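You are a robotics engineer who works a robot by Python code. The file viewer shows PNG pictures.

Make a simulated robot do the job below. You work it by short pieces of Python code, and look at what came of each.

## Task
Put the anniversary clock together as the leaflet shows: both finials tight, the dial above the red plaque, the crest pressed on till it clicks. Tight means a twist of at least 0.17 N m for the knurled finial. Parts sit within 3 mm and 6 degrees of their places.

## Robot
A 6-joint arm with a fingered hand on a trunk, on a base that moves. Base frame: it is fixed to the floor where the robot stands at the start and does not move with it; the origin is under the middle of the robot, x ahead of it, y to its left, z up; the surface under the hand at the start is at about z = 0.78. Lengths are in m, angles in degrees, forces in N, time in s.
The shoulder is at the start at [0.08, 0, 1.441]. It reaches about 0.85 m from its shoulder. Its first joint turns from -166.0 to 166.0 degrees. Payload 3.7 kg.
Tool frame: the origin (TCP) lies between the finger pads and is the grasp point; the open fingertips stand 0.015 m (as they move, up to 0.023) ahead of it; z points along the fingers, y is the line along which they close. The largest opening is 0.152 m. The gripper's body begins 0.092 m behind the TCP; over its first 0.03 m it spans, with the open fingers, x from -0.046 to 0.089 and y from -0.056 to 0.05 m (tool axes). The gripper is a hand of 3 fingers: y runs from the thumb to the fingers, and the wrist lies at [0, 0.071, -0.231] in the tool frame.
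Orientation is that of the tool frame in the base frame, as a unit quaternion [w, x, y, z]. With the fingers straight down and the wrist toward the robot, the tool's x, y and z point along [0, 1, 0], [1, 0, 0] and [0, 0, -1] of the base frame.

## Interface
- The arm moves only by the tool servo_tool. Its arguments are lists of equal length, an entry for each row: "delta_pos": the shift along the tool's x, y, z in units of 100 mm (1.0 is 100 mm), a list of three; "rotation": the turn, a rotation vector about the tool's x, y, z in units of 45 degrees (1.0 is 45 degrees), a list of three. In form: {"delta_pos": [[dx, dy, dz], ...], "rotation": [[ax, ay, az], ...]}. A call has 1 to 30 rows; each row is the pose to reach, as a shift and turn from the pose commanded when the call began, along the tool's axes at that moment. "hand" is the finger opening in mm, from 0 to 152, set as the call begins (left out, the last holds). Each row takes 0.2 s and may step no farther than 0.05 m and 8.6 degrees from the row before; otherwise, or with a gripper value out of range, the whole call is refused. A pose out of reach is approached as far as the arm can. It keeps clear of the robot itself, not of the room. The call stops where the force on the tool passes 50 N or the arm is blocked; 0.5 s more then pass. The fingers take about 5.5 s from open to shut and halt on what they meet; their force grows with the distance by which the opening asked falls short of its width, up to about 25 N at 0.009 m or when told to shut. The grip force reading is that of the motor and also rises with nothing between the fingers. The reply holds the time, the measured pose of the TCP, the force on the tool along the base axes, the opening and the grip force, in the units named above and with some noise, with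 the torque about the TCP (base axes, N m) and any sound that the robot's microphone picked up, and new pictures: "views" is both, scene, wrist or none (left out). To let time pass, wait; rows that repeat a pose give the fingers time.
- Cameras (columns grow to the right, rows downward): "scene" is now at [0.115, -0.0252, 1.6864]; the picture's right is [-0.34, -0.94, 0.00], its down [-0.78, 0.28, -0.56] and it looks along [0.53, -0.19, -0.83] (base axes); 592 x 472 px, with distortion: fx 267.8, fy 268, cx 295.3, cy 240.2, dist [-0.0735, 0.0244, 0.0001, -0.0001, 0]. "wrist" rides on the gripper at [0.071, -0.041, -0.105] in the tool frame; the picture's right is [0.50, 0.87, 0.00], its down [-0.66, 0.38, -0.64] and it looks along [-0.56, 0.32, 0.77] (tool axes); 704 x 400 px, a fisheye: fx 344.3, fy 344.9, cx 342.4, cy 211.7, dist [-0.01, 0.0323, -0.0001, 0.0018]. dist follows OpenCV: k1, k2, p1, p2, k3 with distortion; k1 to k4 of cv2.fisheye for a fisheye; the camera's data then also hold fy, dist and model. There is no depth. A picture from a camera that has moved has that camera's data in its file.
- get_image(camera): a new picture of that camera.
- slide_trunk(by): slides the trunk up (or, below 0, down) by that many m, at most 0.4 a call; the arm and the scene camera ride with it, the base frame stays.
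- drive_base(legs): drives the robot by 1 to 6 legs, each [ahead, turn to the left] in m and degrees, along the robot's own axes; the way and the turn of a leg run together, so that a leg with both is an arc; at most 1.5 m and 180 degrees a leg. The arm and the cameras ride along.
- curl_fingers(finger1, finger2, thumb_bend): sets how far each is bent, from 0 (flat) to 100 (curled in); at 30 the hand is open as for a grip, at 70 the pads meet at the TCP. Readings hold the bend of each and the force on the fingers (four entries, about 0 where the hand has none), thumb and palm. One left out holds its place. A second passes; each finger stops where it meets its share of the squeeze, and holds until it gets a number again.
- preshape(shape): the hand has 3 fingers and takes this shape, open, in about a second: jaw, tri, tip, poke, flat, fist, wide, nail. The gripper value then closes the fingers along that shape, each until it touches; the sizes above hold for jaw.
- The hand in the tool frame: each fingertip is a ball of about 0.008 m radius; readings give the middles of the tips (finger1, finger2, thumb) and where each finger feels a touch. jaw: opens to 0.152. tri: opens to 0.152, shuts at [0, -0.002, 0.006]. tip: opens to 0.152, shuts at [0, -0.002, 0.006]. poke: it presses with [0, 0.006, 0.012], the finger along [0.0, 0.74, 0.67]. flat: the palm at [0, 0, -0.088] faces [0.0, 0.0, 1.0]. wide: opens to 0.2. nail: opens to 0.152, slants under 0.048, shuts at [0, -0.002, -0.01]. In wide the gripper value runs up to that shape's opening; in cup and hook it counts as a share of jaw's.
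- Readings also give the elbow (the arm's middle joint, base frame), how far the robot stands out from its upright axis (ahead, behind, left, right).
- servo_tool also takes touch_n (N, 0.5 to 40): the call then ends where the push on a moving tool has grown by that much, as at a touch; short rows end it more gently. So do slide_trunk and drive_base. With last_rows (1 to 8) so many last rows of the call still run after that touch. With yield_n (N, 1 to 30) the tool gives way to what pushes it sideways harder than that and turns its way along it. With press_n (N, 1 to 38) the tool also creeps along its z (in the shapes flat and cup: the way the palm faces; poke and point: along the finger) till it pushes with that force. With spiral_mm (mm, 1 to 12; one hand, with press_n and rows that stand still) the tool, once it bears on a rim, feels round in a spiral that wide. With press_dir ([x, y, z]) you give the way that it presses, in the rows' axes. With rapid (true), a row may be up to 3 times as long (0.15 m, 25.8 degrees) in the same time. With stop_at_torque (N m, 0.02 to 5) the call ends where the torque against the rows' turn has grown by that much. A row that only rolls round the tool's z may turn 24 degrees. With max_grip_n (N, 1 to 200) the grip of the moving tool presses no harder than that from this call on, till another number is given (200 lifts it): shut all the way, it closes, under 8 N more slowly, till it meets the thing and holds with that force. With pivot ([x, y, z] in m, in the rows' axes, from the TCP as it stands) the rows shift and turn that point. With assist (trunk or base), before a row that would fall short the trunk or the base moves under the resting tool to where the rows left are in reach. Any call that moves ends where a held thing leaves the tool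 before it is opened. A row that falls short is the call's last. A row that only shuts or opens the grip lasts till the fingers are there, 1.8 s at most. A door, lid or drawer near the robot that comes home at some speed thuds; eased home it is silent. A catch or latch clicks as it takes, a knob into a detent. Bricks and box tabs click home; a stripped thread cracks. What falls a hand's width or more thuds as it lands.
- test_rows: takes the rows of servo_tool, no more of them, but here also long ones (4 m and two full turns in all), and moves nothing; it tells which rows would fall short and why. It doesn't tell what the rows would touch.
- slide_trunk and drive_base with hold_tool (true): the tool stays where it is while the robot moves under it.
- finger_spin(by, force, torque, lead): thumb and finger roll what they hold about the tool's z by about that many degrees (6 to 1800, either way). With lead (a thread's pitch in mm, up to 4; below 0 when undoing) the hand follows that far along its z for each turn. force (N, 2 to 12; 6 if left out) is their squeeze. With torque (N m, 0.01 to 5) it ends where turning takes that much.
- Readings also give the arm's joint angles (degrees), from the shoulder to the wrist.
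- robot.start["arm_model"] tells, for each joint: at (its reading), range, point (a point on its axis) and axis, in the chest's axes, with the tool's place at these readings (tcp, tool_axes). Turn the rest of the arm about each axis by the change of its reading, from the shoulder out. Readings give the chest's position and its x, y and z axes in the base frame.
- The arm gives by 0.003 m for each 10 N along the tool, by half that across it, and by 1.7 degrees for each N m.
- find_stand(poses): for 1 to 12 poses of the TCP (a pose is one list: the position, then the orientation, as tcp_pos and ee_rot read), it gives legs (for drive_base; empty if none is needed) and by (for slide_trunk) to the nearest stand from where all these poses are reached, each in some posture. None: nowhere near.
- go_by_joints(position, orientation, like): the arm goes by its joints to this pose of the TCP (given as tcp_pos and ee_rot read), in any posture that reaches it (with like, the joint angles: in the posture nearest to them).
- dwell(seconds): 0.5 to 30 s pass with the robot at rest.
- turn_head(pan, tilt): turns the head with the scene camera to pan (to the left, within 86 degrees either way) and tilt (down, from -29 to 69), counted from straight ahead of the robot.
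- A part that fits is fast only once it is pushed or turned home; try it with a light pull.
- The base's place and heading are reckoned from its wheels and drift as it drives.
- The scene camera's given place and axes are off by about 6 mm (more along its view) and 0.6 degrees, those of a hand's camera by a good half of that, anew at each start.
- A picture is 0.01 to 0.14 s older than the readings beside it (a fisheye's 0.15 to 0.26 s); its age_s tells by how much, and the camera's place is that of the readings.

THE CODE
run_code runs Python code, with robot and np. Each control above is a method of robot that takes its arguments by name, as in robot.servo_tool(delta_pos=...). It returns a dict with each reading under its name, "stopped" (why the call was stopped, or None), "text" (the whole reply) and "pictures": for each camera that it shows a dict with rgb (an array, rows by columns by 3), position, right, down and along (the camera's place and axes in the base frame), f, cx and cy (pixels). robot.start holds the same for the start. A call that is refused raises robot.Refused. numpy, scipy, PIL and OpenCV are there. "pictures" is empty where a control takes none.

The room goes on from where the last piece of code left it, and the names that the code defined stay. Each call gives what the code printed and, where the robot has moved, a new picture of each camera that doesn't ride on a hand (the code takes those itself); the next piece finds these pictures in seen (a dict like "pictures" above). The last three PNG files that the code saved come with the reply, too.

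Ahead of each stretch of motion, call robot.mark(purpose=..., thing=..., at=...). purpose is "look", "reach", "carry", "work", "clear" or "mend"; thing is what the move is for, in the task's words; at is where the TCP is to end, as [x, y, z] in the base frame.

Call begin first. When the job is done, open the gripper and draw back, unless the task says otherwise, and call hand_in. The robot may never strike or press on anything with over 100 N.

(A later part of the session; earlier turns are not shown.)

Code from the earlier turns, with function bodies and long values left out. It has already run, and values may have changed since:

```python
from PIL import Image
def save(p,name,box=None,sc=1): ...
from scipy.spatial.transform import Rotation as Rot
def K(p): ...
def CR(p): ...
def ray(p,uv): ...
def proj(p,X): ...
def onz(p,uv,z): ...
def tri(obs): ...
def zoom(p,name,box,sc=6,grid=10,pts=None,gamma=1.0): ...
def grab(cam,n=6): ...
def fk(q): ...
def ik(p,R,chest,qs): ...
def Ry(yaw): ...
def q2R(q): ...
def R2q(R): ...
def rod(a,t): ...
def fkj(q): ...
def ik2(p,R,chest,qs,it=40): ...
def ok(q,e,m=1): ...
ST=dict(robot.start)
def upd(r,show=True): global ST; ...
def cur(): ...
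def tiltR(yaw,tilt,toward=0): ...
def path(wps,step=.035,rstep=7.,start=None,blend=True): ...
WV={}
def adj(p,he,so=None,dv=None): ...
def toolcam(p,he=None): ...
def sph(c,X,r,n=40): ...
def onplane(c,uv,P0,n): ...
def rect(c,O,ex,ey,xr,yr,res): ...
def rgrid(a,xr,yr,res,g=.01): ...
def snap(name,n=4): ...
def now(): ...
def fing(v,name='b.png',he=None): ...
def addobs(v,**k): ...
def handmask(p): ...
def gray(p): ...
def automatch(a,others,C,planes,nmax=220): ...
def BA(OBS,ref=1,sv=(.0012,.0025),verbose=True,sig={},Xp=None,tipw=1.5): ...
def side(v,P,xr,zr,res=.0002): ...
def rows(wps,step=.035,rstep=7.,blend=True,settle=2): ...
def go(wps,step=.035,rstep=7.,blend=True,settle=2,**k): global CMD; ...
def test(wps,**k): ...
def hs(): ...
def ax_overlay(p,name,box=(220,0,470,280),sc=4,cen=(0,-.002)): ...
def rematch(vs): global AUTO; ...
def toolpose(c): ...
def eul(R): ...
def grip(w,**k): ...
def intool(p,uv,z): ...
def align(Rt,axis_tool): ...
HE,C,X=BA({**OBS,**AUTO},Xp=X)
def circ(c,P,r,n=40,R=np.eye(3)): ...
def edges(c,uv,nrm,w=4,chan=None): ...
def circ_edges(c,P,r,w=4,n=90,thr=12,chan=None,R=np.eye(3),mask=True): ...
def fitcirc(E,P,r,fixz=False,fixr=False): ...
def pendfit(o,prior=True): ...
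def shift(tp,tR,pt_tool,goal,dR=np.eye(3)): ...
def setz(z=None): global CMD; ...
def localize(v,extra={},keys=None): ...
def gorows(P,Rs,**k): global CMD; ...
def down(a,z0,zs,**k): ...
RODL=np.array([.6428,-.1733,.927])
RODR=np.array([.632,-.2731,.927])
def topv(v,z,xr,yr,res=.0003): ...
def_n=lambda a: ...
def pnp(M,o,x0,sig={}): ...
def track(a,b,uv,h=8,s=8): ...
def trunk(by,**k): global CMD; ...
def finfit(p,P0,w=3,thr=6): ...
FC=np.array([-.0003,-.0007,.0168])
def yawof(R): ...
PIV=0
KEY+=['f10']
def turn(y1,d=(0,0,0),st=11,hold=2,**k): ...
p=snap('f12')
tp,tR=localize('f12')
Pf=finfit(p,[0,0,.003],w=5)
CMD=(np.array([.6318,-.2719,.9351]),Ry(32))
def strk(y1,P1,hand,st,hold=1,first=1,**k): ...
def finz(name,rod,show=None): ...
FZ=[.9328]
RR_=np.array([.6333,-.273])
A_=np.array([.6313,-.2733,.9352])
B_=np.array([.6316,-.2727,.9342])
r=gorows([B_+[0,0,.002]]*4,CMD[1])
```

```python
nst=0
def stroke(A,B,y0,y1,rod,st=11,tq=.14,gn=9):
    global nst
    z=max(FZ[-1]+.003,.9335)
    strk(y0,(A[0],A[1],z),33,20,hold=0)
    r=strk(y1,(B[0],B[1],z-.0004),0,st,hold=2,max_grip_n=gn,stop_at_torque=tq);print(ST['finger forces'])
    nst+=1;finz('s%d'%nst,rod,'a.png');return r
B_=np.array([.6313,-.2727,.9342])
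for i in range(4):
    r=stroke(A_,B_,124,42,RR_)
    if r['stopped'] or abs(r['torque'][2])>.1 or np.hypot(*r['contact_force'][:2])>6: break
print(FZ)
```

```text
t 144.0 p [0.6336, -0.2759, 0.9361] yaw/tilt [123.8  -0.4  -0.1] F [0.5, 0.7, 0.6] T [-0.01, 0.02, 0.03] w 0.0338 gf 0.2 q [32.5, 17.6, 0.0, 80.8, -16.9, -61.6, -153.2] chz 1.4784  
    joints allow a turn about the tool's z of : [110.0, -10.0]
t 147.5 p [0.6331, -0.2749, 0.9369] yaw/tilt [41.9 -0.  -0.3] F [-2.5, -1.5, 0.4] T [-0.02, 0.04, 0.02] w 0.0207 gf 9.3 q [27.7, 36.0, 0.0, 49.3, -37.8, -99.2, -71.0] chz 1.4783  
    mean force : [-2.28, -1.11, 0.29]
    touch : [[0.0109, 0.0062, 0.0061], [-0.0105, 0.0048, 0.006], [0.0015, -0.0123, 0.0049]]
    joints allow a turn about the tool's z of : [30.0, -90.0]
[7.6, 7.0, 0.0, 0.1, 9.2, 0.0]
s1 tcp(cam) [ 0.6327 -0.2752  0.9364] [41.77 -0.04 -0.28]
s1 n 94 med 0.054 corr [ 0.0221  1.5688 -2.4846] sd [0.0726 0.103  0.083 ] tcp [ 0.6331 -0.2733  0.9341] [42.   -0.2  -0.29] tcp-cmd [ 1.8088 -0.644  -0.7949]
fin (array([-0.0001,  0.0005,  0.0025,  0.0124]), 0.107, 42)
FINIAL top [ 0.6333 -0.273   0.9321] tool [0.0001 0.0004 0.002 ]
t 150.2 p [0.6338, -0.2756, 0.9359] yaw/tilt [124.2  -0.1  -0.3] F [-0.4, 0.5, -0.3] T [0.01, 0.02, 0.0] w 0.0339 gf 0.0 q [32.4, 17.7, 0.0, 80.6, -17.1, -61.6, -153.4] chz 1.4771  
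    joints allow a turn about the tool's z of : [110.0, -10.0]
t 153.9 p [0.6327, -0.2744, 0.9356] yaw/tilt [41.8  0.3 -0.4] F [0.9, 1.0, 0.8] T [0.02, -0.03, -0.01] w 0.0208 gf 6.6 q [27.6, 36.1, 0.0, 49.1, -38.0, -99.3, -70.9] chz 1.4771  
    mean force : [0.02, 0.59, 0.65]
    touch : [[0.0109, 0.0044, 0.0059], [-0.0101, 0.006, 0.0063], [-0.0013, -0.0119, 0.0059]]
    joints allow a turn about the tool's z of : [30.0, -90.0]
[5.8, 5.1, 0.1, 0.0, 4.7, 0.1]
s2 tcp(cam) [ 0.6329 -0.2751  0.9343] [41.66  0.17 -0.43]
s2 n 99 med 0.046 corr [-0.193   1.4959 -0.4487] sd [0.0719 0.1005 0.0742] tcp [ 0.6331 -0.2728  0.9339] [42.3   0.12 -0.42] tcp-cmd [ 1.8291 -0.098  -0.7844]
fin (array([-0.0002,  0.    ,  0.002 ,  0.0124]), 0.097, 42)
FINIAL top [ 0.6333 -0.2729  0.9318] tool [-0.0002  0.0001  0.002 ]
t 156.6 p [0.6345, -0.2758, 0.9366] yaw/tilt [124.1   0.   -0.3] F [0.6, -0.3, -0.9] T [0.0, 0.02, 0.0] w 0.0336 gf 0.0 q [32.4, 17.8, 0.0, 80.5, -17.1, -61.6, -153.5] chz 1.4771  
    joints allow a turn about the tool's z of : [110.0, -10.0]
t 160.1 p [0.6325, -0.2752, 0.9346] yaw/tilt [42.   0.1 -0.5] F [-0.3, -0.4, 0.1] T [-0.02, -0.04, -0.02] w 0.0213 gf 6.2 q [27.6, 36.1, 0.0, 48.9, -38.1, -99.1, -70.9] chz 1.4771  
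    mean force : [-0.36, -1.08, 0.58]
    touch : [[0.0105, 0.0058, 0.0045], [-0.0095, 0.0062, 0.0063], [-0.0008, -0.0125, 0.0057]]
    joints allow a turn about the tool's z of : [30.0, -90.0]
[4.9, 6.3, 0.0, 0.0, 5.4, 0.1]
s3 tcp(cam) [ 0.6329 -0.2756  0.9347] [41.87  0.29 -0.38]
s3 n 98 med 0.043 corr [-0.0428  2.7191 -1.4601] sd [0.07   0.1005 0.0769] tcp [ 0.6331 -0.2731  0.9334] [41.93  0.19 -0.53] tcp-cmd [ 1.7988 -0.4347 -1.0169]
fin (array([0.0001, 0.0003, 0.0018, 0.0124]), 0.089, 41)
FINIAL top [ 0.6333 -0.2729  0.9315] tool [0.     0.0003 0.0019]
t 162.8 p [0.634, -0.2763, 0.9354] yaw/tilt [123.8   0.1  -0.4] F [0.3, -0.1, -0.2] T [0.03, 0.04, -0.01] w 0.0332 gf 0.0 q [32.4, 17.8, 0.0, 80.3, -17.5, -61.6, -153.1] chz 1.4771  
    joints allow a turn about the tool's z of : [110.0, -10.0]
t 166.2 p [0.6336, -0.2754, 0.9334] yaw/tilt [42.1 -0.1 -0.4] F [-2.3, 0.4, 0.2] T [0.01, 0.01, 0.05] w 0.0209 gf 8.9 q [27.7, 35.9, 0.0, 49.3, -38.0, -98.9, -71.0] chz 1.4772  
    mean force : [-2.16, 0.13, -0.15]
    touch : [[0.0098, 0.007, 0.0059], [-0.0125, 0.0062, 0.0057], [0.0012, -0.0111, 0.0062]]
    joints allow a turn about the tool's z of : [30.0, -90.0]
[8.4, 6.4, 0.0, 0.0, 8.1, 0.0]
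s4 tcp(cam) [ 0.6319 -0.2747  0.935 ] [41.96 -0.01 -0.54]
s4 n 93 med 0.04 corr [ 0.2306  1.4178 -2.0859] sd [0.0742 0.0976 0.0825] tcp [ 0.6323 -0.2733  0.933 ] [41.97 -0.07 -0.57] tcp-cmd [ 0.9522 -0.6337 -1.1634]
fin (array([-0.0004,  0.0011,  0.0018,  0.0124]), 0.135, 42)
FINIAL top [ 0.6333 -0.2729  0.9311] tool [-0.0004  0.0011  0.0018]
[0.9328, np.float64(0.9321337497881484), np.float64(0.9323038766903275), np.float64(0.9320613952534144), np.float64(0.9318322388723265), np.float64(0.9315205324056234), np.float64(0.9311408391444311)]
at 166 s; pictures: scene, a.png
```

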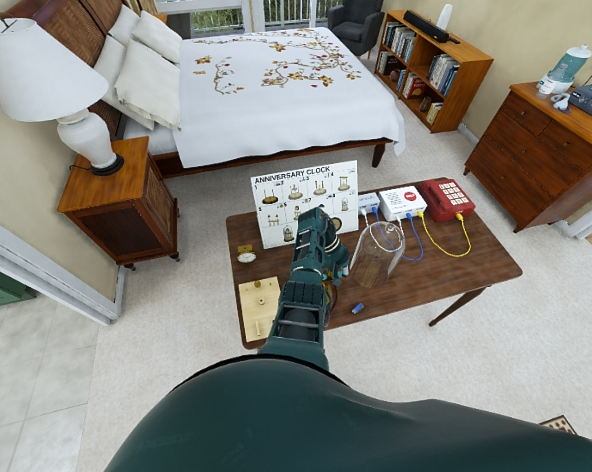

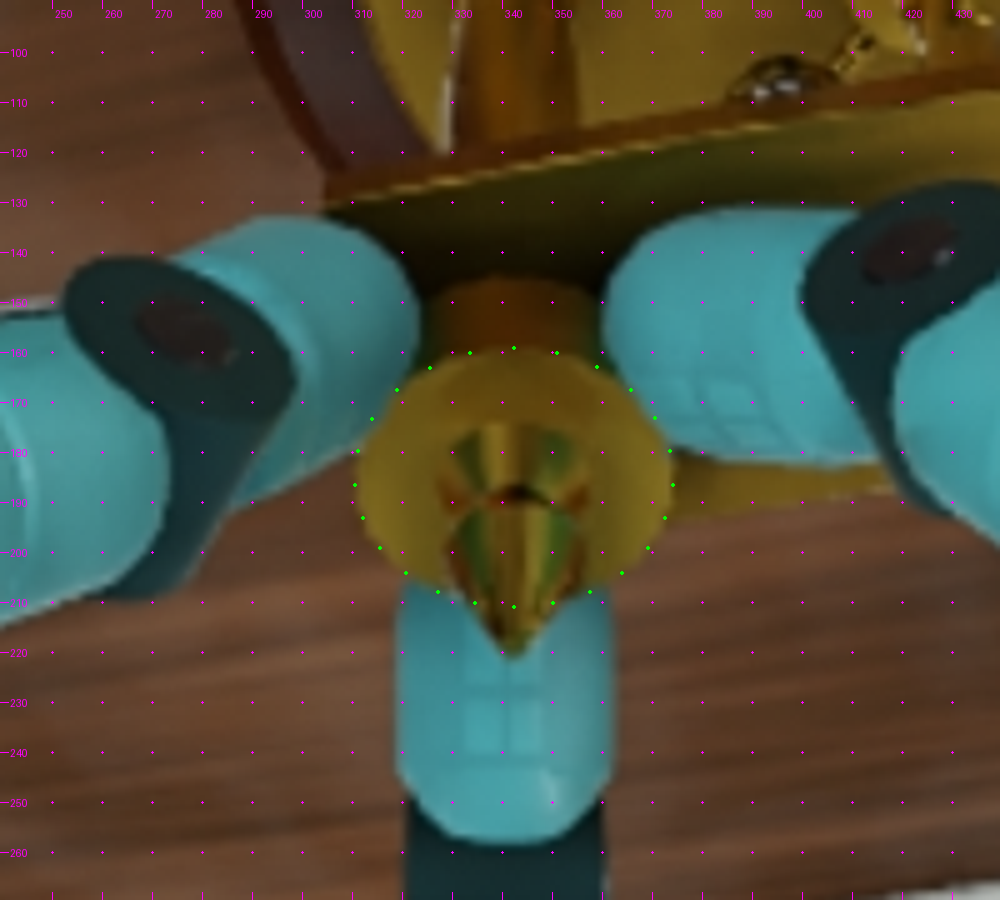

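```python
import io,contextlib
def quiet(f,*a,**k):
    b=io.StringIO()
    with contextlib.redirect_stdout(b): r=f(*a,**k)
    return r
B_=np.array([.6311,-.2728,.9342])
def loop(n,*a,**k):
    for i in range(n):
        r=quiet(stroke,*a,**k)
        print(nst,'t',r['time_s'],'yaw',yawof(cur()[1]),'z %.4f'%FZ[-1],'F',r.get('mean force',r['contact_force']),'T',r['torque'],'ff',r['finger forces'],r['stopped'],r['text'].split('55.2]')[-1].strip(),[k for k in r if 'sound' in k or 'heard' in k])
        if r['stopped'] or abs(r['torque'][2])>.1 or np.hypot(*r['contact_force'][:2])>6: break
    return r
r=loop(10,A_,B_,124,42,RR_,gn=12);print(r['text'])
```

```text
5 t 172.9 yaw 41.95 z 0.9313 F [-0.52, 0.59, -0.33] T [0.02, 0.04, 0.02] ff [10.7, 8.7, 0.0, 0.1, 10.9, 0.0] None  []
6 t 179.1 yaw 41.74 z 0.9309 F [-0.28, -0.56, 0.39] T [-0.07, -0.02, 0.04] ff [7.0, 8.3, 0.0, 0.1, 8.2, 0.0] None  []
7 t 185.9 yaw 41.95 z 0.9307 F [-0.43, 0.8, -0.09] T [0.01, -0.01, 0.01] ff [10.9, 10.1, 0.1, 0.0, 10.9, 0.1] None  []
8 t 192.0 yaw 42.1 z 0.9305 F [-2.28, 1.06, 0.28] T [0.03, 0.03, 0.01] ff [11.2, 9.2, 0.0, 0.1, 10.7, 0.0] None  []
9 t 198.0 yaw 41.74 z 0.9303 F [-2.52, 0.33, 0.57] T [0.01, 0.05, 0.01] ff [11.2, 9.2, 0.0, 0.1, 11.1, 0.0] None  []
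10 t 204.8 yaw 41.84 z 0.9297 F [0.2, 0.52, -0.05] T [0.03, 0.03, 0.03] ff [11.4, 10.6, 0.0, 0.0, 9.8, 0.0] None  []
11 t 211.3 yaw 41.74 z 0.9299 F [0.22, 1.03, 0.07] T [-0.03, 0.03, 0.01] ff [10.8, 10.6, 0.0, 0.0, 10.4, 0.0] None  []
12 t 217.8 yaw 41.69 z 0.9297 F [-0.56, 0.21, 0.03] T [-0.01, 0.0, -0.03] ff [6.6, 7.7, 0.1, 0.1, 7.1, 0.1] None  []
13 t 223.9 yaw 41.84 z 0.9293 F [-0.85, -1.34, -0.33] T [-0.04, 0.04, 0.05] ff [10.3, 10.4, 0.0, 0.0, 11.3, 0.1] None  []
14 t 230.3 yaw 42.1 z 0.9292 F [-1.4, -2.03, 0.23] T [-0.01, -0.02, 0.0] ff [12.1, 12.0, 0.0, 0.0, 9.9, 0.1] None  []
time_s: 230.3
tcp_pos: [0.6331, -0.2765, 0.9339]
ee_rot: [0.0, 0.406, 0.914, -0.004]
contact_force: [-2.1, -1.7, 1.0]
mean force: [-1.4, -2.03, 0.23]
torque: [-0.01, -0.02, 0.0]
gripper_width: 0.0199
gripper_force: 12.2
shape: tip
bend: [65.0, 65.0, 65.0]
finger forces: [12.1, 12.0, 0.0, 0.0, 9.9, 0.1]
fingertips: [[0.0154, 0.008, 0.0056], [-0.0163, 0.0093, 0.0053], [0.0001, -0.0155, 0.0059]]
touch: [[0.011, 0.0081, 0.0057], [-0.0102, 0.0079, 0.0065], [-0.0001, -0.0117, 0.0054]]
joint angles: [27.8, 35.8, 0.0, 49.5, -38.1, -98.9, -71.3]
elbow: [0.4567, -0.105, 1.2199]
joints allow a turn about the tool's z of: [30.0, -90.0]
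trunk travel left (down, up): [-0.838, 0.002]
robot x, y, heading: [0.1768, -0.0019, 0.0]
stands out: [0.568, 0.268, 0.304, 0.329]
chest position: [0.1749, -0.0008, 1.4773]
chest axes: [[1.0, 0.0004, 0.0001], [-0.0004, 1.0, 0.0006], [-0.0001, -0.0006, 1.0]]
head pan, tilt: [-19.8, 55.2]
at 230 s; pictures: scene, a.png
```

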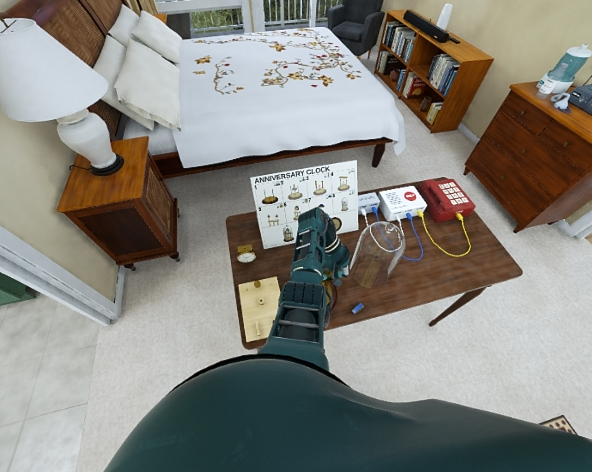

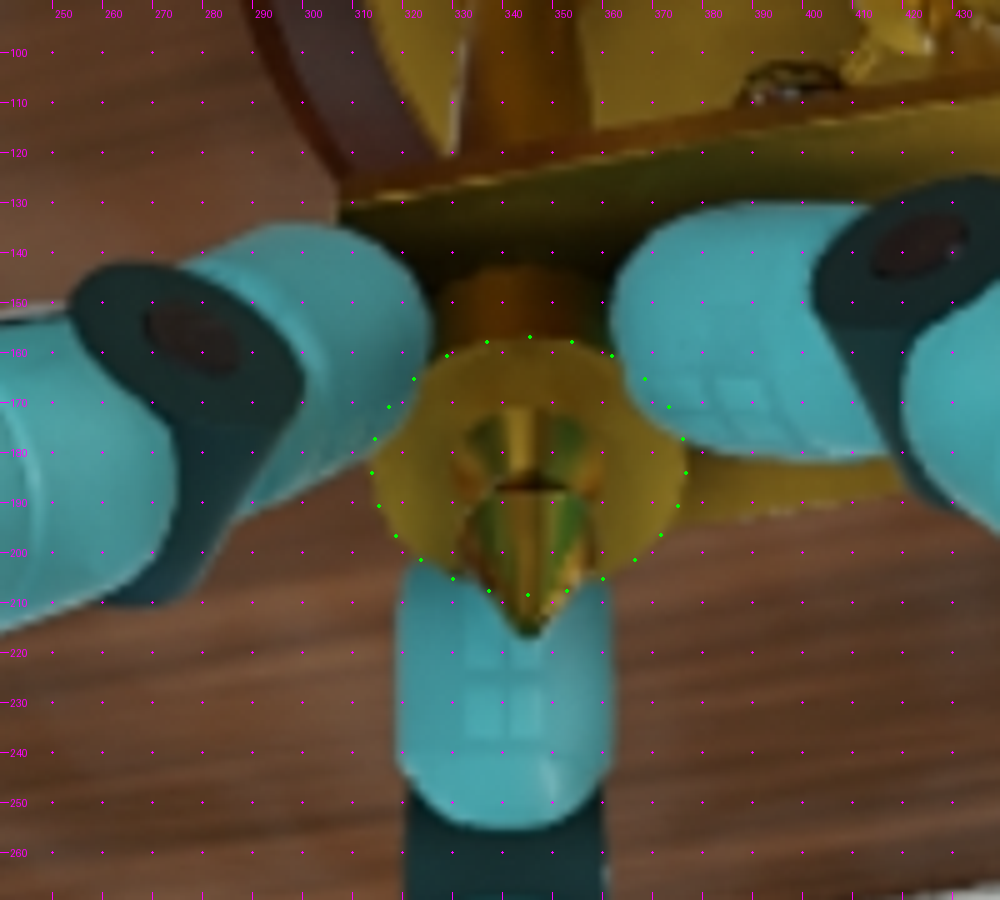

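```python
A_=A_+[0,.0005,0];B_=B_+[0,.0004,0]
r=loop(8,A_,B_,124,42,RR_,gn=12,st=8,tq=.13);print(r['text'])
```

```text
15 t 238.6 yaw 42.1 z 0.9288 F [-0.3, -0.61, 0.07] T [-0.02, -0.03, 0.08] ff [6.1, 7.0, 0.0, 0.0, 7.0, 0.0] None  []
16 t 245.4 yaw 72.86 z 0.9284 F [1.3, -0.5, 0.0] T [0.02, -0.02, 0.06] ff [9.8, 10.6, 0.0, 0.0, 10.0, 0.1] stopped in row 9: the torque grew by the amount asked; the commanded pose is now the measured one stopped in row 9: the torque grew by the amount asked; the commanded pose is now the measured one []
time_s: 245.4
tcp_pos: [0.6346, -0.2751, 0.9344]
ee_rot: [0.002, 0.149, 0.989, -0.002]
contact_force: [1.3, -0.5, 0.0]
torque: [0.02, -0.02, 0.06]
gripper_width: 0.0219
gripper_force: 11.6
shape: tip
bend: [65.0, 65.0, 64.0]
finger forces: [9.8, 10.6, 0.0, 0.0, 10.0, 0.1]
fingertips: [[0.0155, 0.0079, 0.0047], [-0.0151, 0.0086, 0.0057], [-0.0002, -0.0174, 0.0048]]
touch: [[0.0101, 0.0068, 0.005], [-0.0113, 0.0044, 0.0056], [0.0005, -0.0121, 0.0052]]
joint angles: [27.2, 26.9, 0.0, 65.4, -39.7, -85.1, -99.1]
elbow: [0.4189, -0.0849, 1.189]
joints allow a turn about the tool's z of: [70.0, -60.0]
trunk travel left (down, up): [-0.838, 0.002]
robot x, y, heading: [0.1769, -0.0019, 0.0]
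stands out: [0.532, 0.268, 0.304, 0.339]
chest position: [0.176, -0.0003, 1.4766]
chest axes: [[1.0, 0.0004, -0.0001], [-0.0004, 1.0, 0.0], [0.0001, 0.0, 1.0]]
head pan, tilt: [-19.8, 55.2]
stopped in row 9: the torque grew by the amount asked; the commanded pose is now the measured one
at 245 s; pictures: scene, a.png
```

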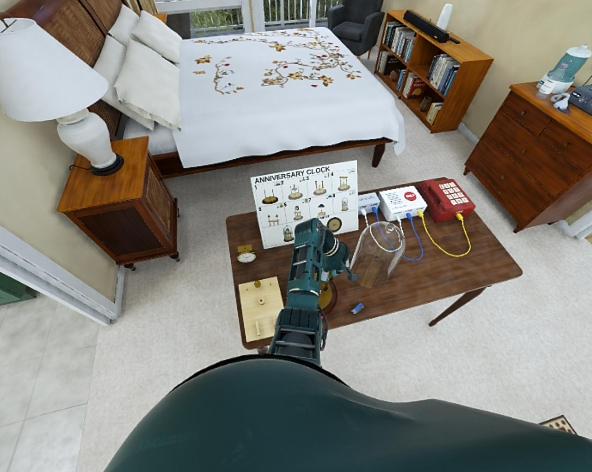

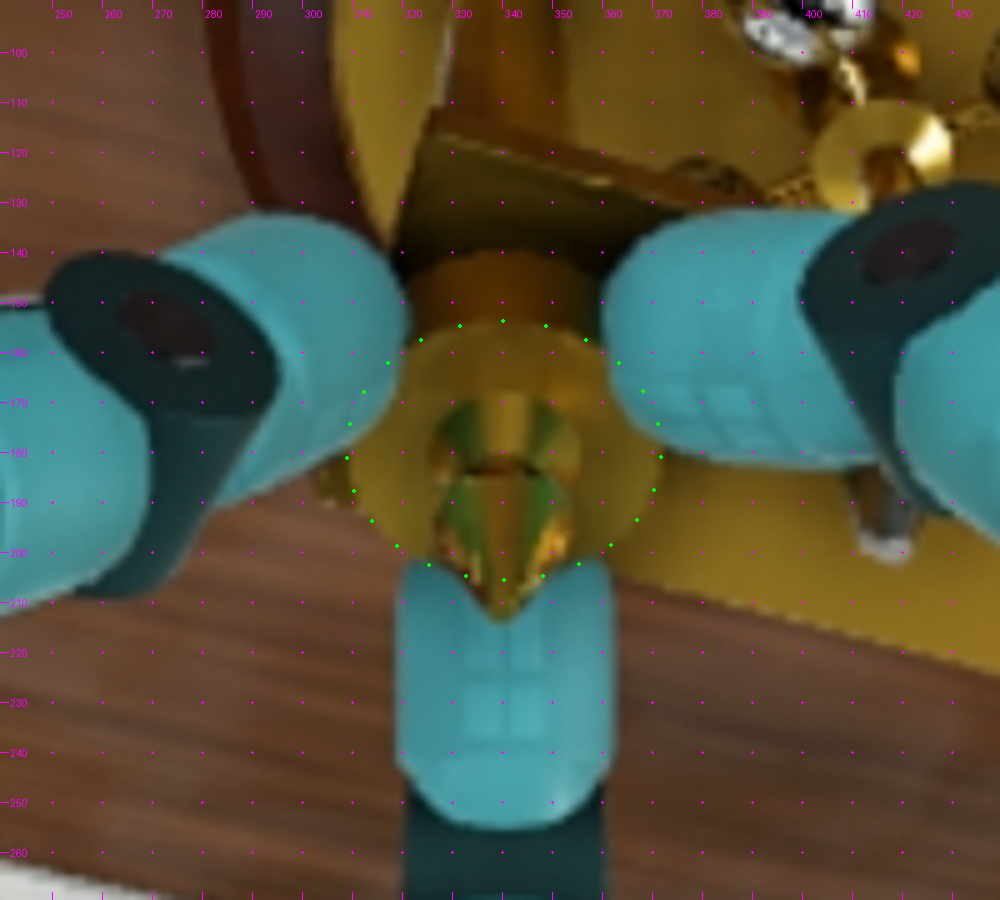

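```python
tp,tR=toolpose(C['s16']);print(tp,eul(tR))
CMD=(np.array([.632,-.2727,.9335]),Ry(72.9))
def tighten(ymin,goal=.235,dy=3,gn=18):
    for i in range(12):
        y=yawof(CMD[1])-dy
        if y<ymin: return False
        r=quiet(gorows,[CMD[0]]*4,[Ry(y+dy/2),Ry(y),Ry(y),Ry(y)],hand=0,max_grip_n=gn)
        print('yaw',yawof(cur()[1]),'T',r['torque'],'F',r['mean force'],r['finger forces'],r['text'].split('55.2]')[-1].strip())
        if r['torque'][2]>=goal or r['stopped']: return True
    return False
print(tighten(44))
finz('s17',RR_,'a.png');save(WV['s17'],'b.png',None,2)
```

```text
[ 0.6328 -0.2726  0.9332] [71.05  0.05 -0.36]
yaw 70.19 T [0.0, -0.01, 0.17] F [1.3, -0.04, 0.09] [15.2, 16.3, 0.1, 0.0, 15.4, 0.0] 
yaw 67.27 T [0.0, -0.02, 0.17] F [1.11, 1.9, 0.09] [16.6, 16.7, 0.0, 0.1, 14.8, 0.1] 
yaw 64.35 T [0.01, -0.03, 0.19] F [1.49, 0.54, 0.22] [15.6, 16.9, 0.0, 0.0, 15.7, 0.0] 
yaw 61.4 T [0.0, -0.01, 0.24] F [2.25, -0.93, 0.39] [15.7, 17.5, 0.0, 0.0, 16.2, 0.0] 
True
s17 tcp(cam) [ 0.6329 -0.2747  0.934 ] [61.31 -0.4  -0.54]
s17 n 45 med 0.073 corr [ 0.5509  1.9392 -0.9706] sd [0.1276 0.0987 0.1329] tcp [ 0.6332 -0.2725  0.9328] [61.55 -0.29 -0.55] tcp-cmd [ 1.2012  0.2411 -0.6664]
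fin (array([ 0.0001, -0.0001,  0.0036,  0.0124]), 0.109, 36)
FINIAL top [ 0.6333 -0.2726  0.929 ] tool [-0.0001 -0.      0.0038]
at 249 s; pictures: scene, a.png, b.png
```

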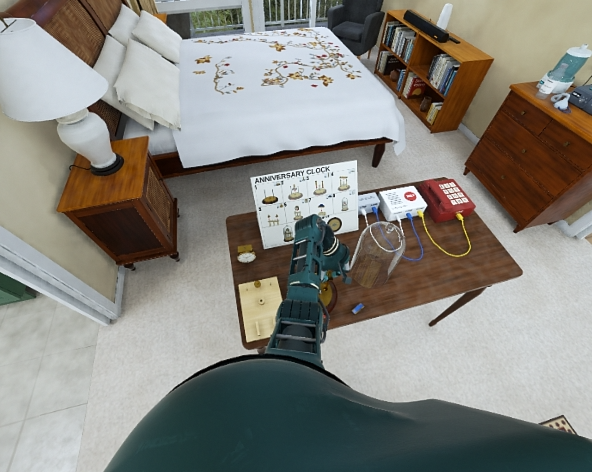

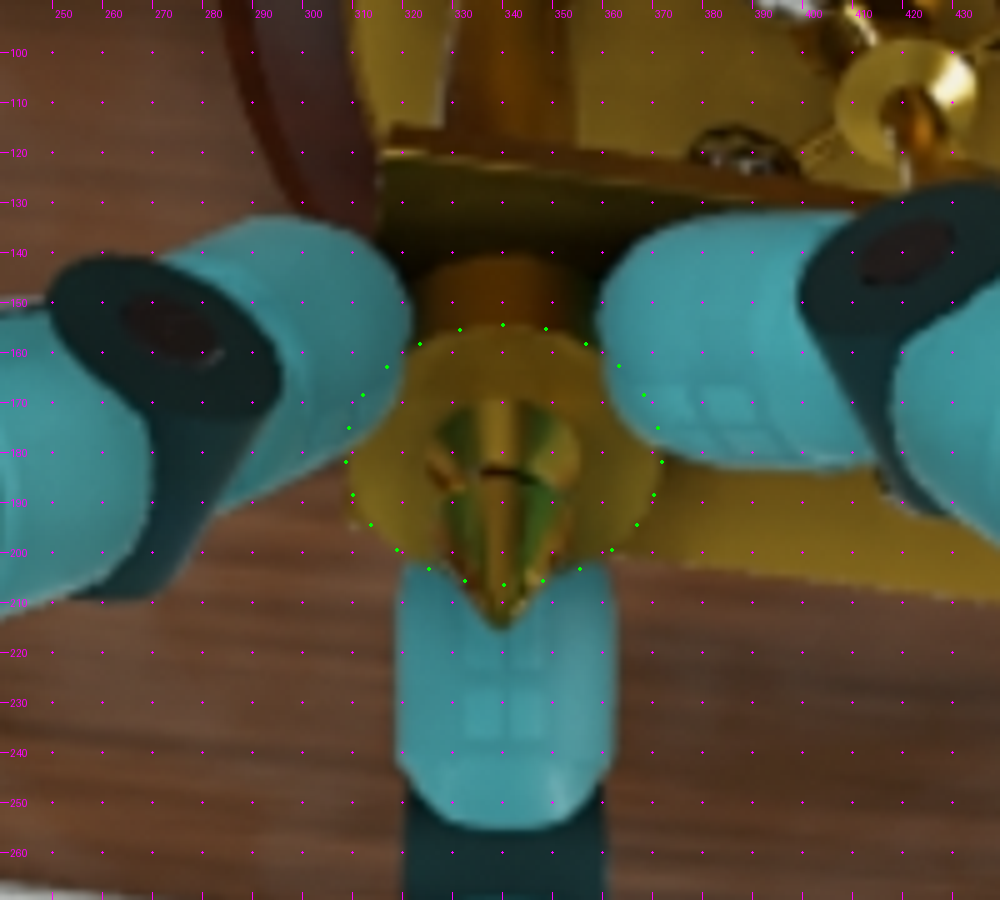

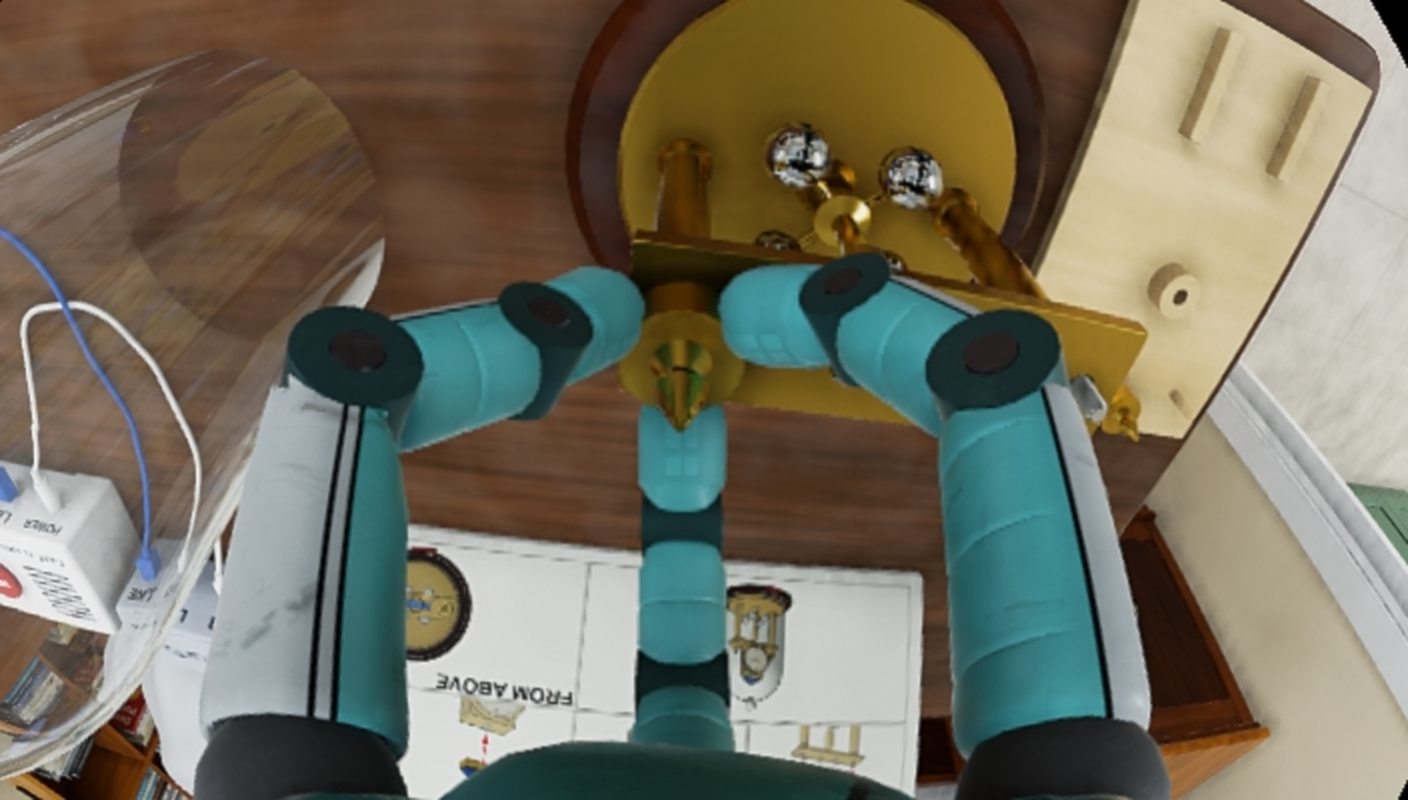

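```python
tighten(56.5,goal=.2,dy=4)
for v in('f9','f2'):print(v,proj(C[v],(.7445,-.042,.798)))
F2=np.array([.7445,-.042,.798])
E=[(C[v],circ_edges(C[v],F2,.0124,w=3,thr=6,mask=True)) for v in('f2','f10','e15','e14')]
print([len(e[1]) for e in E],fitcirc([e for e in E if len(e[1])],F2,.0124,True,True))
Image.fromarray(np.hstack([topv(v,.817,(.725,.765),(-.062,-.022),.0001) for v in('f2','f10','e15')])).save('a.png')
```

```text
yaw 57.23 T [0.01, -0.02, 0.25] F [2.45, -0.46, 0.09] [15.9, 17.4, 0.0, 0.0, 16.2, 0.0] 
f9 [622.6329 104.441 ]
f2 [460.4824 210.5628]
[51, 88, 44, 44] (array([ 0.7451, -0.0432,  0.798 ,  0.0124]), 0.469, 227)
at 250 s; pictures: scene, a.png
```

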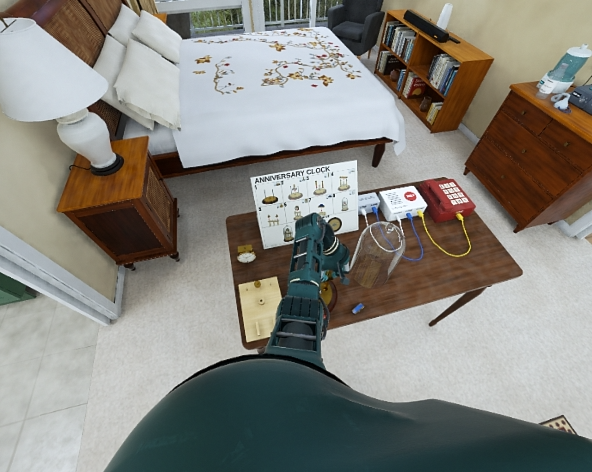

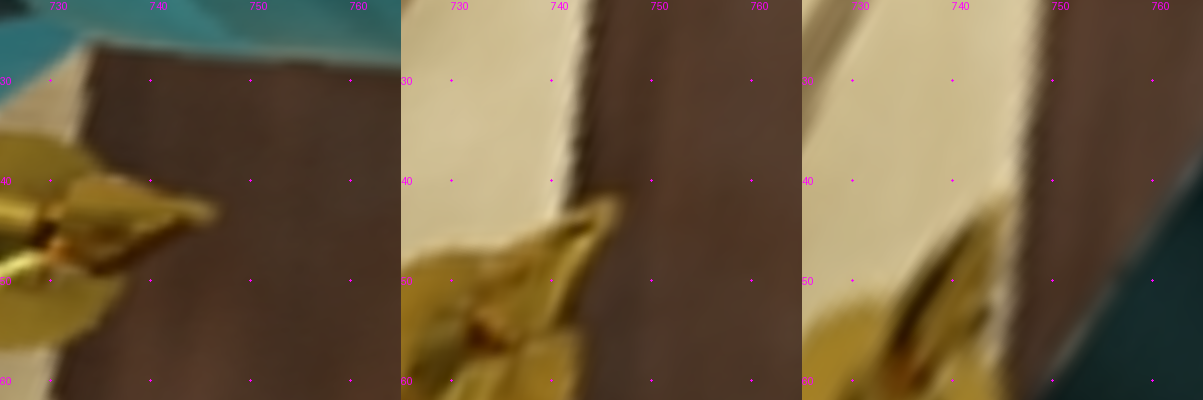

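```python
robot.mark(purpose='clear',thing='finial',at=[.632,-.273,.985])
grip(36)
F2=np.array([.745,-.043,.798]);GC=np.array([-.0003,-.0003,0]);g=F2-Ry(126)@GC-[.001,0,0]
W=[(CMD[0]+[0,0,.025],62),((.64,-.255,.985),80),((.70,-.13,.985),110),((g[0],g[1],.94),126),((g[0],g[1],.90),None)]
robot.mark(purpose='reach',thing='finial',at=[.745,-.043,.803])
if test(W):
    r=go(W,step=.025,hand=40,settle=1);hs()
    p=snap('h1');tp,tR=localize('h1');save(p,'a.png',None,2)
    Pf=finfit(p,tR.T@(F2-tp),w=4);Q=onz(C['h1'],proj(toolcam(p),Pf),.798);print(Q,tR.T@(Q-tp))
    if np.linalg.norm((Q-tp)[:2])<.003:
        r=trunk(-.088)
        p=snap('h2');tp,tR=localize('h2');Pf=finfit(p,tR.T@(Q-tp),w=4);ax_overlay(p,'b.png',(220,50,470,280),5,cen=GC)
```

```text
t 251.1 p [0.6322, -0.2744, 0.9354] yaw/tilt [56.9 -0.2 -0.4] F [-0.2, -0.2, -0.7] T [0.02, 0.01, -0.02] w 0.0368 gf 0.0 q [27.2, 30.8, 0.0, 58.7, -40.2, -93.1, -84.8] chz 1.4779  
    mean force : [0.78, 0.04, -0.35]
    joints allow a turn about the tool's z of : [50.0, -80.0]
tips [[0.0219, 0.0125, 0.0059], [-0.023, 0.0131, 0.0063], [0.0003, -0.0263, 0.0062]] ff [0.1, 0.1, 0.1, 0.1, 0.0, 0.0] bend [61.0, 61.0, 60.0]
every row is in reach
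t 255.2 p [0.7436, -0.0449, 0.8995] yaw/tilt [125.7  -0.1  -0.6] F [-0.1, -0.1, -0.2] T [-0.02, -0.02, 0.0] w 0.0403 gf 0.1 q [-1.8, 28.0, 0.0, 56.0, -36.9, -64.1, -113.3] chz 1.4779  
    joints allow a turn about the tool's z of : [40.0, -40.0]
  cmd [ 0.7436 -0.0429  0.9   ] read-cmd [ 0.019  -1.9664 -0.5   ] cam-cmd [ 0.4798 -0.4508 -0.1985]
tips [[0.0241, 0.0137, 0.0057], [-0.0237, 0.0144, 0.0061], [-0.0008, -0.0282, 0.0061]] ff [0.1, 0.1, 0.0, 0.0, 0.1, 0.0] bend [60.0, 60.0, 59.0]
h1 tcp(cam) [ 0.7441 -0.0434  0.8998] [125.63  -0.15  -0.38]
h1 n 115 med 0.044 corr [-0.313   0.7744 -0.924 ] sd [0.1251 0.0649 0.1126] tcp [ 0.7432 -0.0424  0.8989] [125.86  -0.03  -0.32] tcp-cmd [-0.3393  0.5467 -1.1307]
fin (array([-0.0011, -0.0008,  0.1017,  0.0124]), 0.087, 90)
[ 0.7445 -0.0432  0.798 ] [-0.0009 -0.0009  0.1009]
t 256.8 p [0.7434, -0.0459, 0.8122] yaw/tilt [126.2  -0.   -0.5] F [0.4, -0.6, 0.2] T [-0.03, 0.03, -0.01] w 0.0403 gf 0.0 q [-1.8, 27.8, 0.0, 56.2, -36.7, -63.7, -113.8] chz 1.3894  
h2 tcp(cam) [ 0.7437 -0.0442  0.8111] [126.2   -0.13  -0.51]
h2 n 31 med 0.068 corr [-0.7055  1.1025  0.404 ] sd [0.7753 0.1719 0.4923] tcp [ 0.7428 -0.0428  0.8116] [126.28  -0.09  -0.38] tcp-cmd [-0.7785  0.1201 -0.3539]
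fin (array([-0.0002, -0.0004,  0.0118,  0.0124]), 0.119, 89)
at 257 s; pictures: scene, a.png, b.png
```

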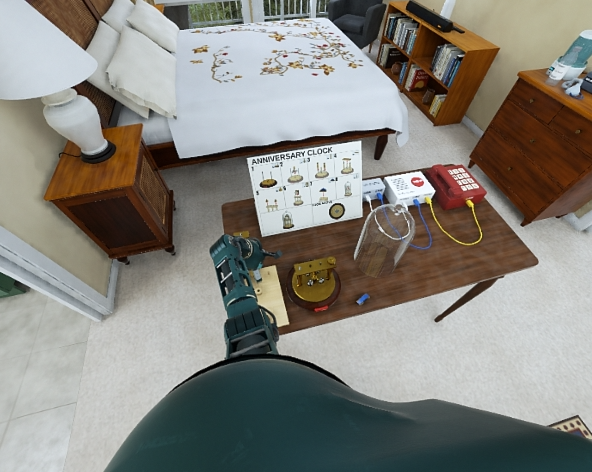

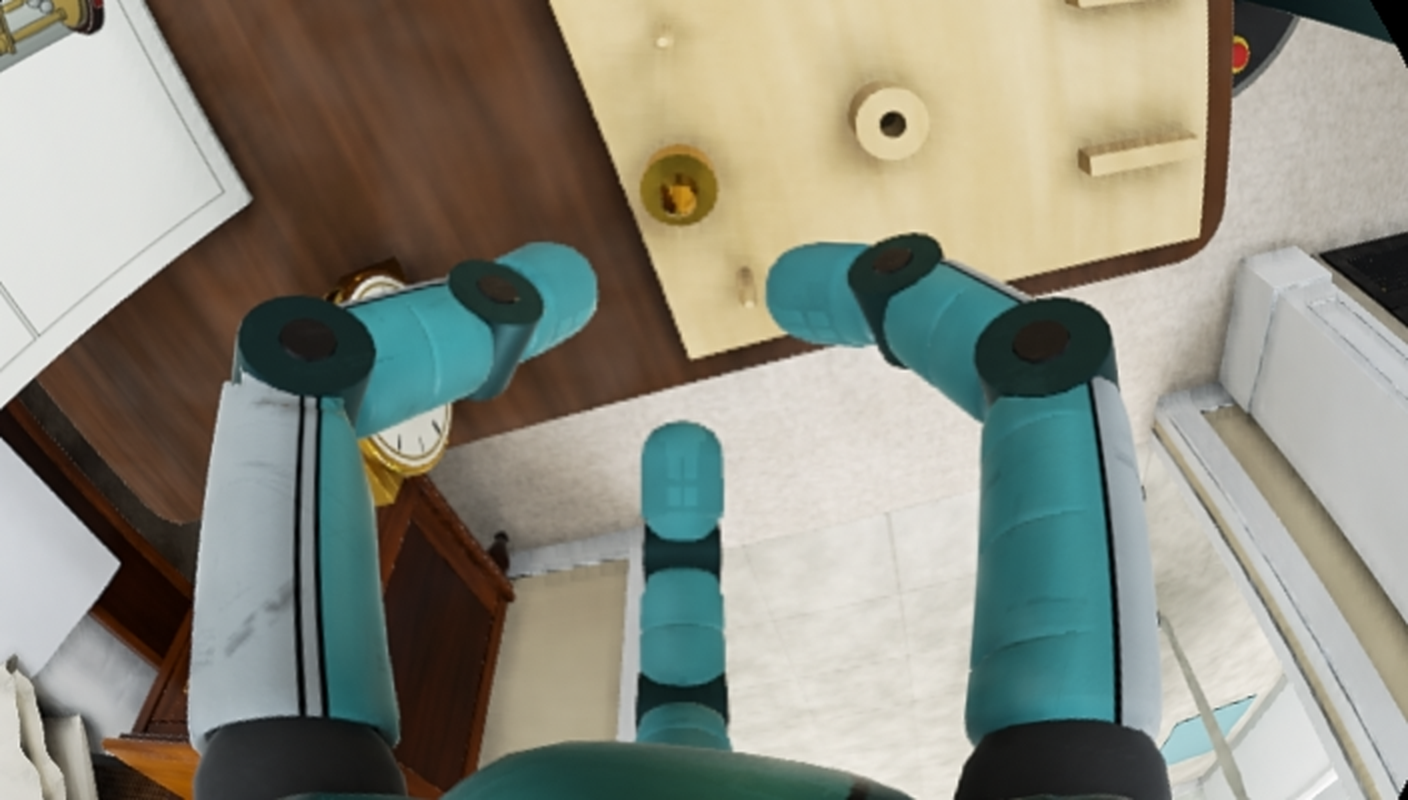

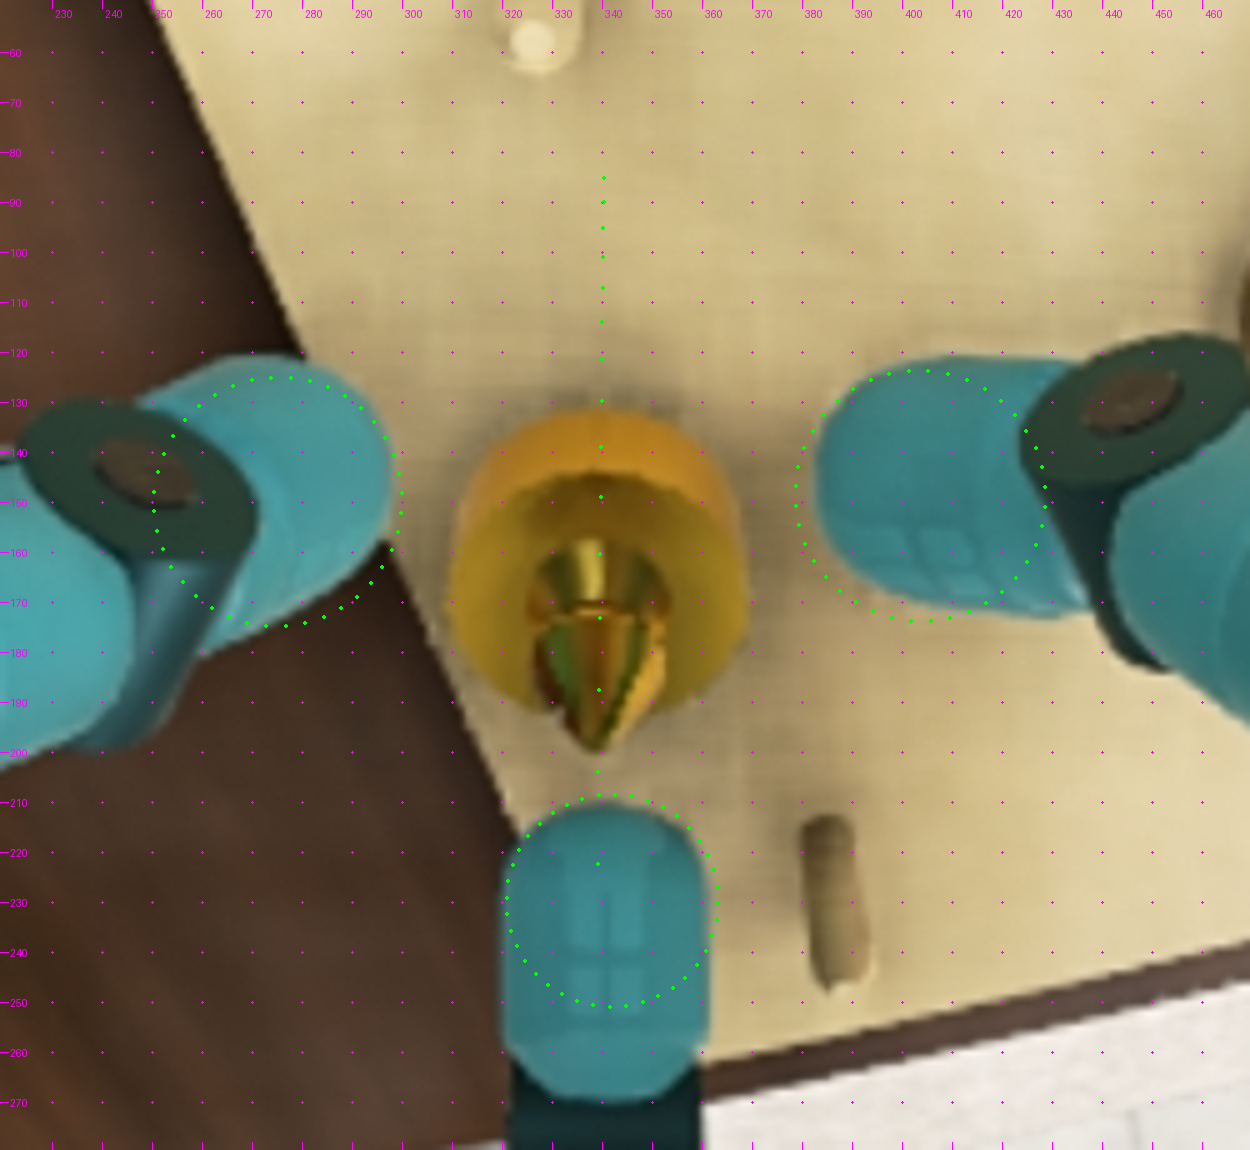

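```python
r=go([(CMD[0]+[0,0,-.0083],None)],step=.004,hand=34,settle=1);hs()
assert ST['contact_force'][2]<3
grip(0,max_grip_n=10)
p=snap('h3');Pf=finfit(p,GC+[0,0,.004]);assert min(ST['finger forces'][i] for i in(0,1,4))>3 and Pf[2]<.006
robot.mark(purpose='carry',thing='finial',at=[.643,-.173,.937])
r=trunk(.088)
g=RODL+[0,0,.027]-Ry(142)@[-.0003,-.0006,0]
W=[((.725,-.07,.945),129),(g+[.012,.016,.014],140),(g,142)]
if test(W):
    r=go(W,step=.02,settle=3);hs()
    p=snap('h4');save(p,'a.png',None,2);tp,tR=localize('h4');c=C['h4'];zoom(p,'b.png',(260,110,420,250),8,pts=np.vstack([circ(c,RODL,.003,12),circ(c,RODL-[0,0,.012],.003,12)]))
    Pf=finfit(p,[-.0003,-.0005,.0034]);print(tp+tR@Pf)
    for v in('f6','e15','d3','h4'):
        e=circ_edges(C[v],(.6378,-.2231,.8062),.0737,w=4,chan=np.array([-.6,-.8,0]));print(v,fitcirc([(C[v],e)],(.6378,-.2231,.8062),.0737,True,True))
```

```text
t 258.0 p [0.7447, -0.0455, 0.804] yaw/tilt [126.4  -0.1  -0.6] F [-0.4, -0.2, 0.9] T [0.0, 0.0, -0.03] w 0.0341 gf 0.1 q [-1.8, 28.5, 0.0, 53.3, -37.5, -61.9, -112.3] chz 1.3894  
    joints allow a turn about the tool's z of : [30.0, -40.0]
  cmd [ 0.7436 -0.0429  0.8037] read-cmd [ 1.119  -2.5664  0.3   ] cam-cmd [ 0.6575 -1.2341  0.3924]
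tips [[0.0202, 0.0118, 0.0065], [-0.0223, 0.0129, 0.0056], [0.0, -0.0246, 0.0063]] ff [0.3, 0.1, 0.1, 0.1, 0.0, 0.0] bend [61.0, 61.0, 61.0]
t 259.1 p [0.7446, -0.0455, 0.8038] yaw/tilt [126.2  -0.   -0.5] F [-0.7, -0.1, -0.1] T [0.0, -0.01, -0.02] w 0.021 gf 6.8 q [-1.8, 28.5, 0.0, 53.2, -37.4, -61.9, -112.3] chz 1.3893  
    mean force : [-0.2, -0.16, 0.68]
    touch : [[0.0116, 0.0065, 0.0066], [-0.0095, 0.0067, 0.0059], [-0.0013, -0.012, 0.006]]
    joints allow a turn about the tool's z of : [30.0, -40.0]
tips [[0.0157, 0.0085, 0.006], [-0.0162, 0.0087, 0.0062], [-0.0001, -0.0177, 0.0061]] ff [6.5, 5.2, 0.1, 0.0, 6.3, 0.0] bend [65.0, 65.0, 65.0]
h3 tcp(cam) [ 0.7442 -0.0441  0.8038] [126.25  -0.17  -0.38]
fin (array([-0.    ,  0.0002,  0.0044,  0.0124]), 0.077, 51)
t 260.8 p [0.7446, -0.0444, 0.891] yaw/tilt [126.4  -0.1  -0.6] F [-0.1, -0.1, -1.2] T [0.01, 0.03, 0.0] w 0.021 gf 6.6 q [-1.8, 28.5, 0.0, 53.2, -37.5, -61.9, -112.2] chz 1.4774  
    touch : [[0.0108, 0.0046, 0.0059], [-0.0093, 0.0067, 0.0059], [-0.0007, -0.0124, 0.0054]]
every row is in reach
t 264.2 p [0.644, -0.1756, 0.956] yaw/tilt [141.9  -0.4  -0.5] F [-0.4, -0.5, -0.4] T [-0.04, 0.01, 0.0] w 0.0203 gf 6.6 q [21.4, 10.1, 0.0, 95.7, -11.8, -66.9, -162.6] chz 1.4773  
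    mean force : [0.05, 0.02, -0.8]
    touch : [[0.0113, 0.005, 0.0062], [-0.0103, 0.0075, 0.006], [-0.0009, -0.0116, 0.0076]]
    joints allow a turn about the tool's z of : [100.0, 0.0]
  cmd [ 0.6421 -0.1732  0.954 ] read-cmd [ 1.8575 -2.433   2.    ] cam-cmd [ 0.3404 -1.5981  0.6814]
tips [[0.0162, 0.0096, 0.0069], [-0.0162, 0.0087, 0.0062], [-0.0001, -0.0177, 0.0061]] ff [7.3, 5.8, 0.0, 0.0, 6.6, 0.1] bend [65.0, 65.0, 65.0]
h4 tcp(cam) [ 0.6425 -0.1748  0.9547] [141.86  -0.3   -0.48]
h4 n 68 med 0.05 corr [ 0.1939  0.2291 -0.5102] sd [0.1295 0.0745 0.1046] tcp [ 0.6425 -0.1742  0.9544] [142.03  -0.32  -0.32] tcp-cmd [ 0.3372 -1.0235  0.3926]
fin (array([0.0001, 0.    , 0.0032, 0.0124]), 0.125, 42)
[ 0.6424 -0.1743  0.9512]
f6 (array([ 0.6377, -0.2236,  0.8062,  0.0737]), 0.138, 43)
e15 (array([ 0.6373, -0.2235,  0.8062,  0.0737]), 0.416, 32)
d3 (array([ 0.6368, -0.2233,  0.8062,  0.0737]), 0.223, 43)
h4 (array([ 0.637 , -0.2235,  0.8062,  0.0737]), 0.319, 35)
at 264 s; pictures: scene, a.png, b.png
```

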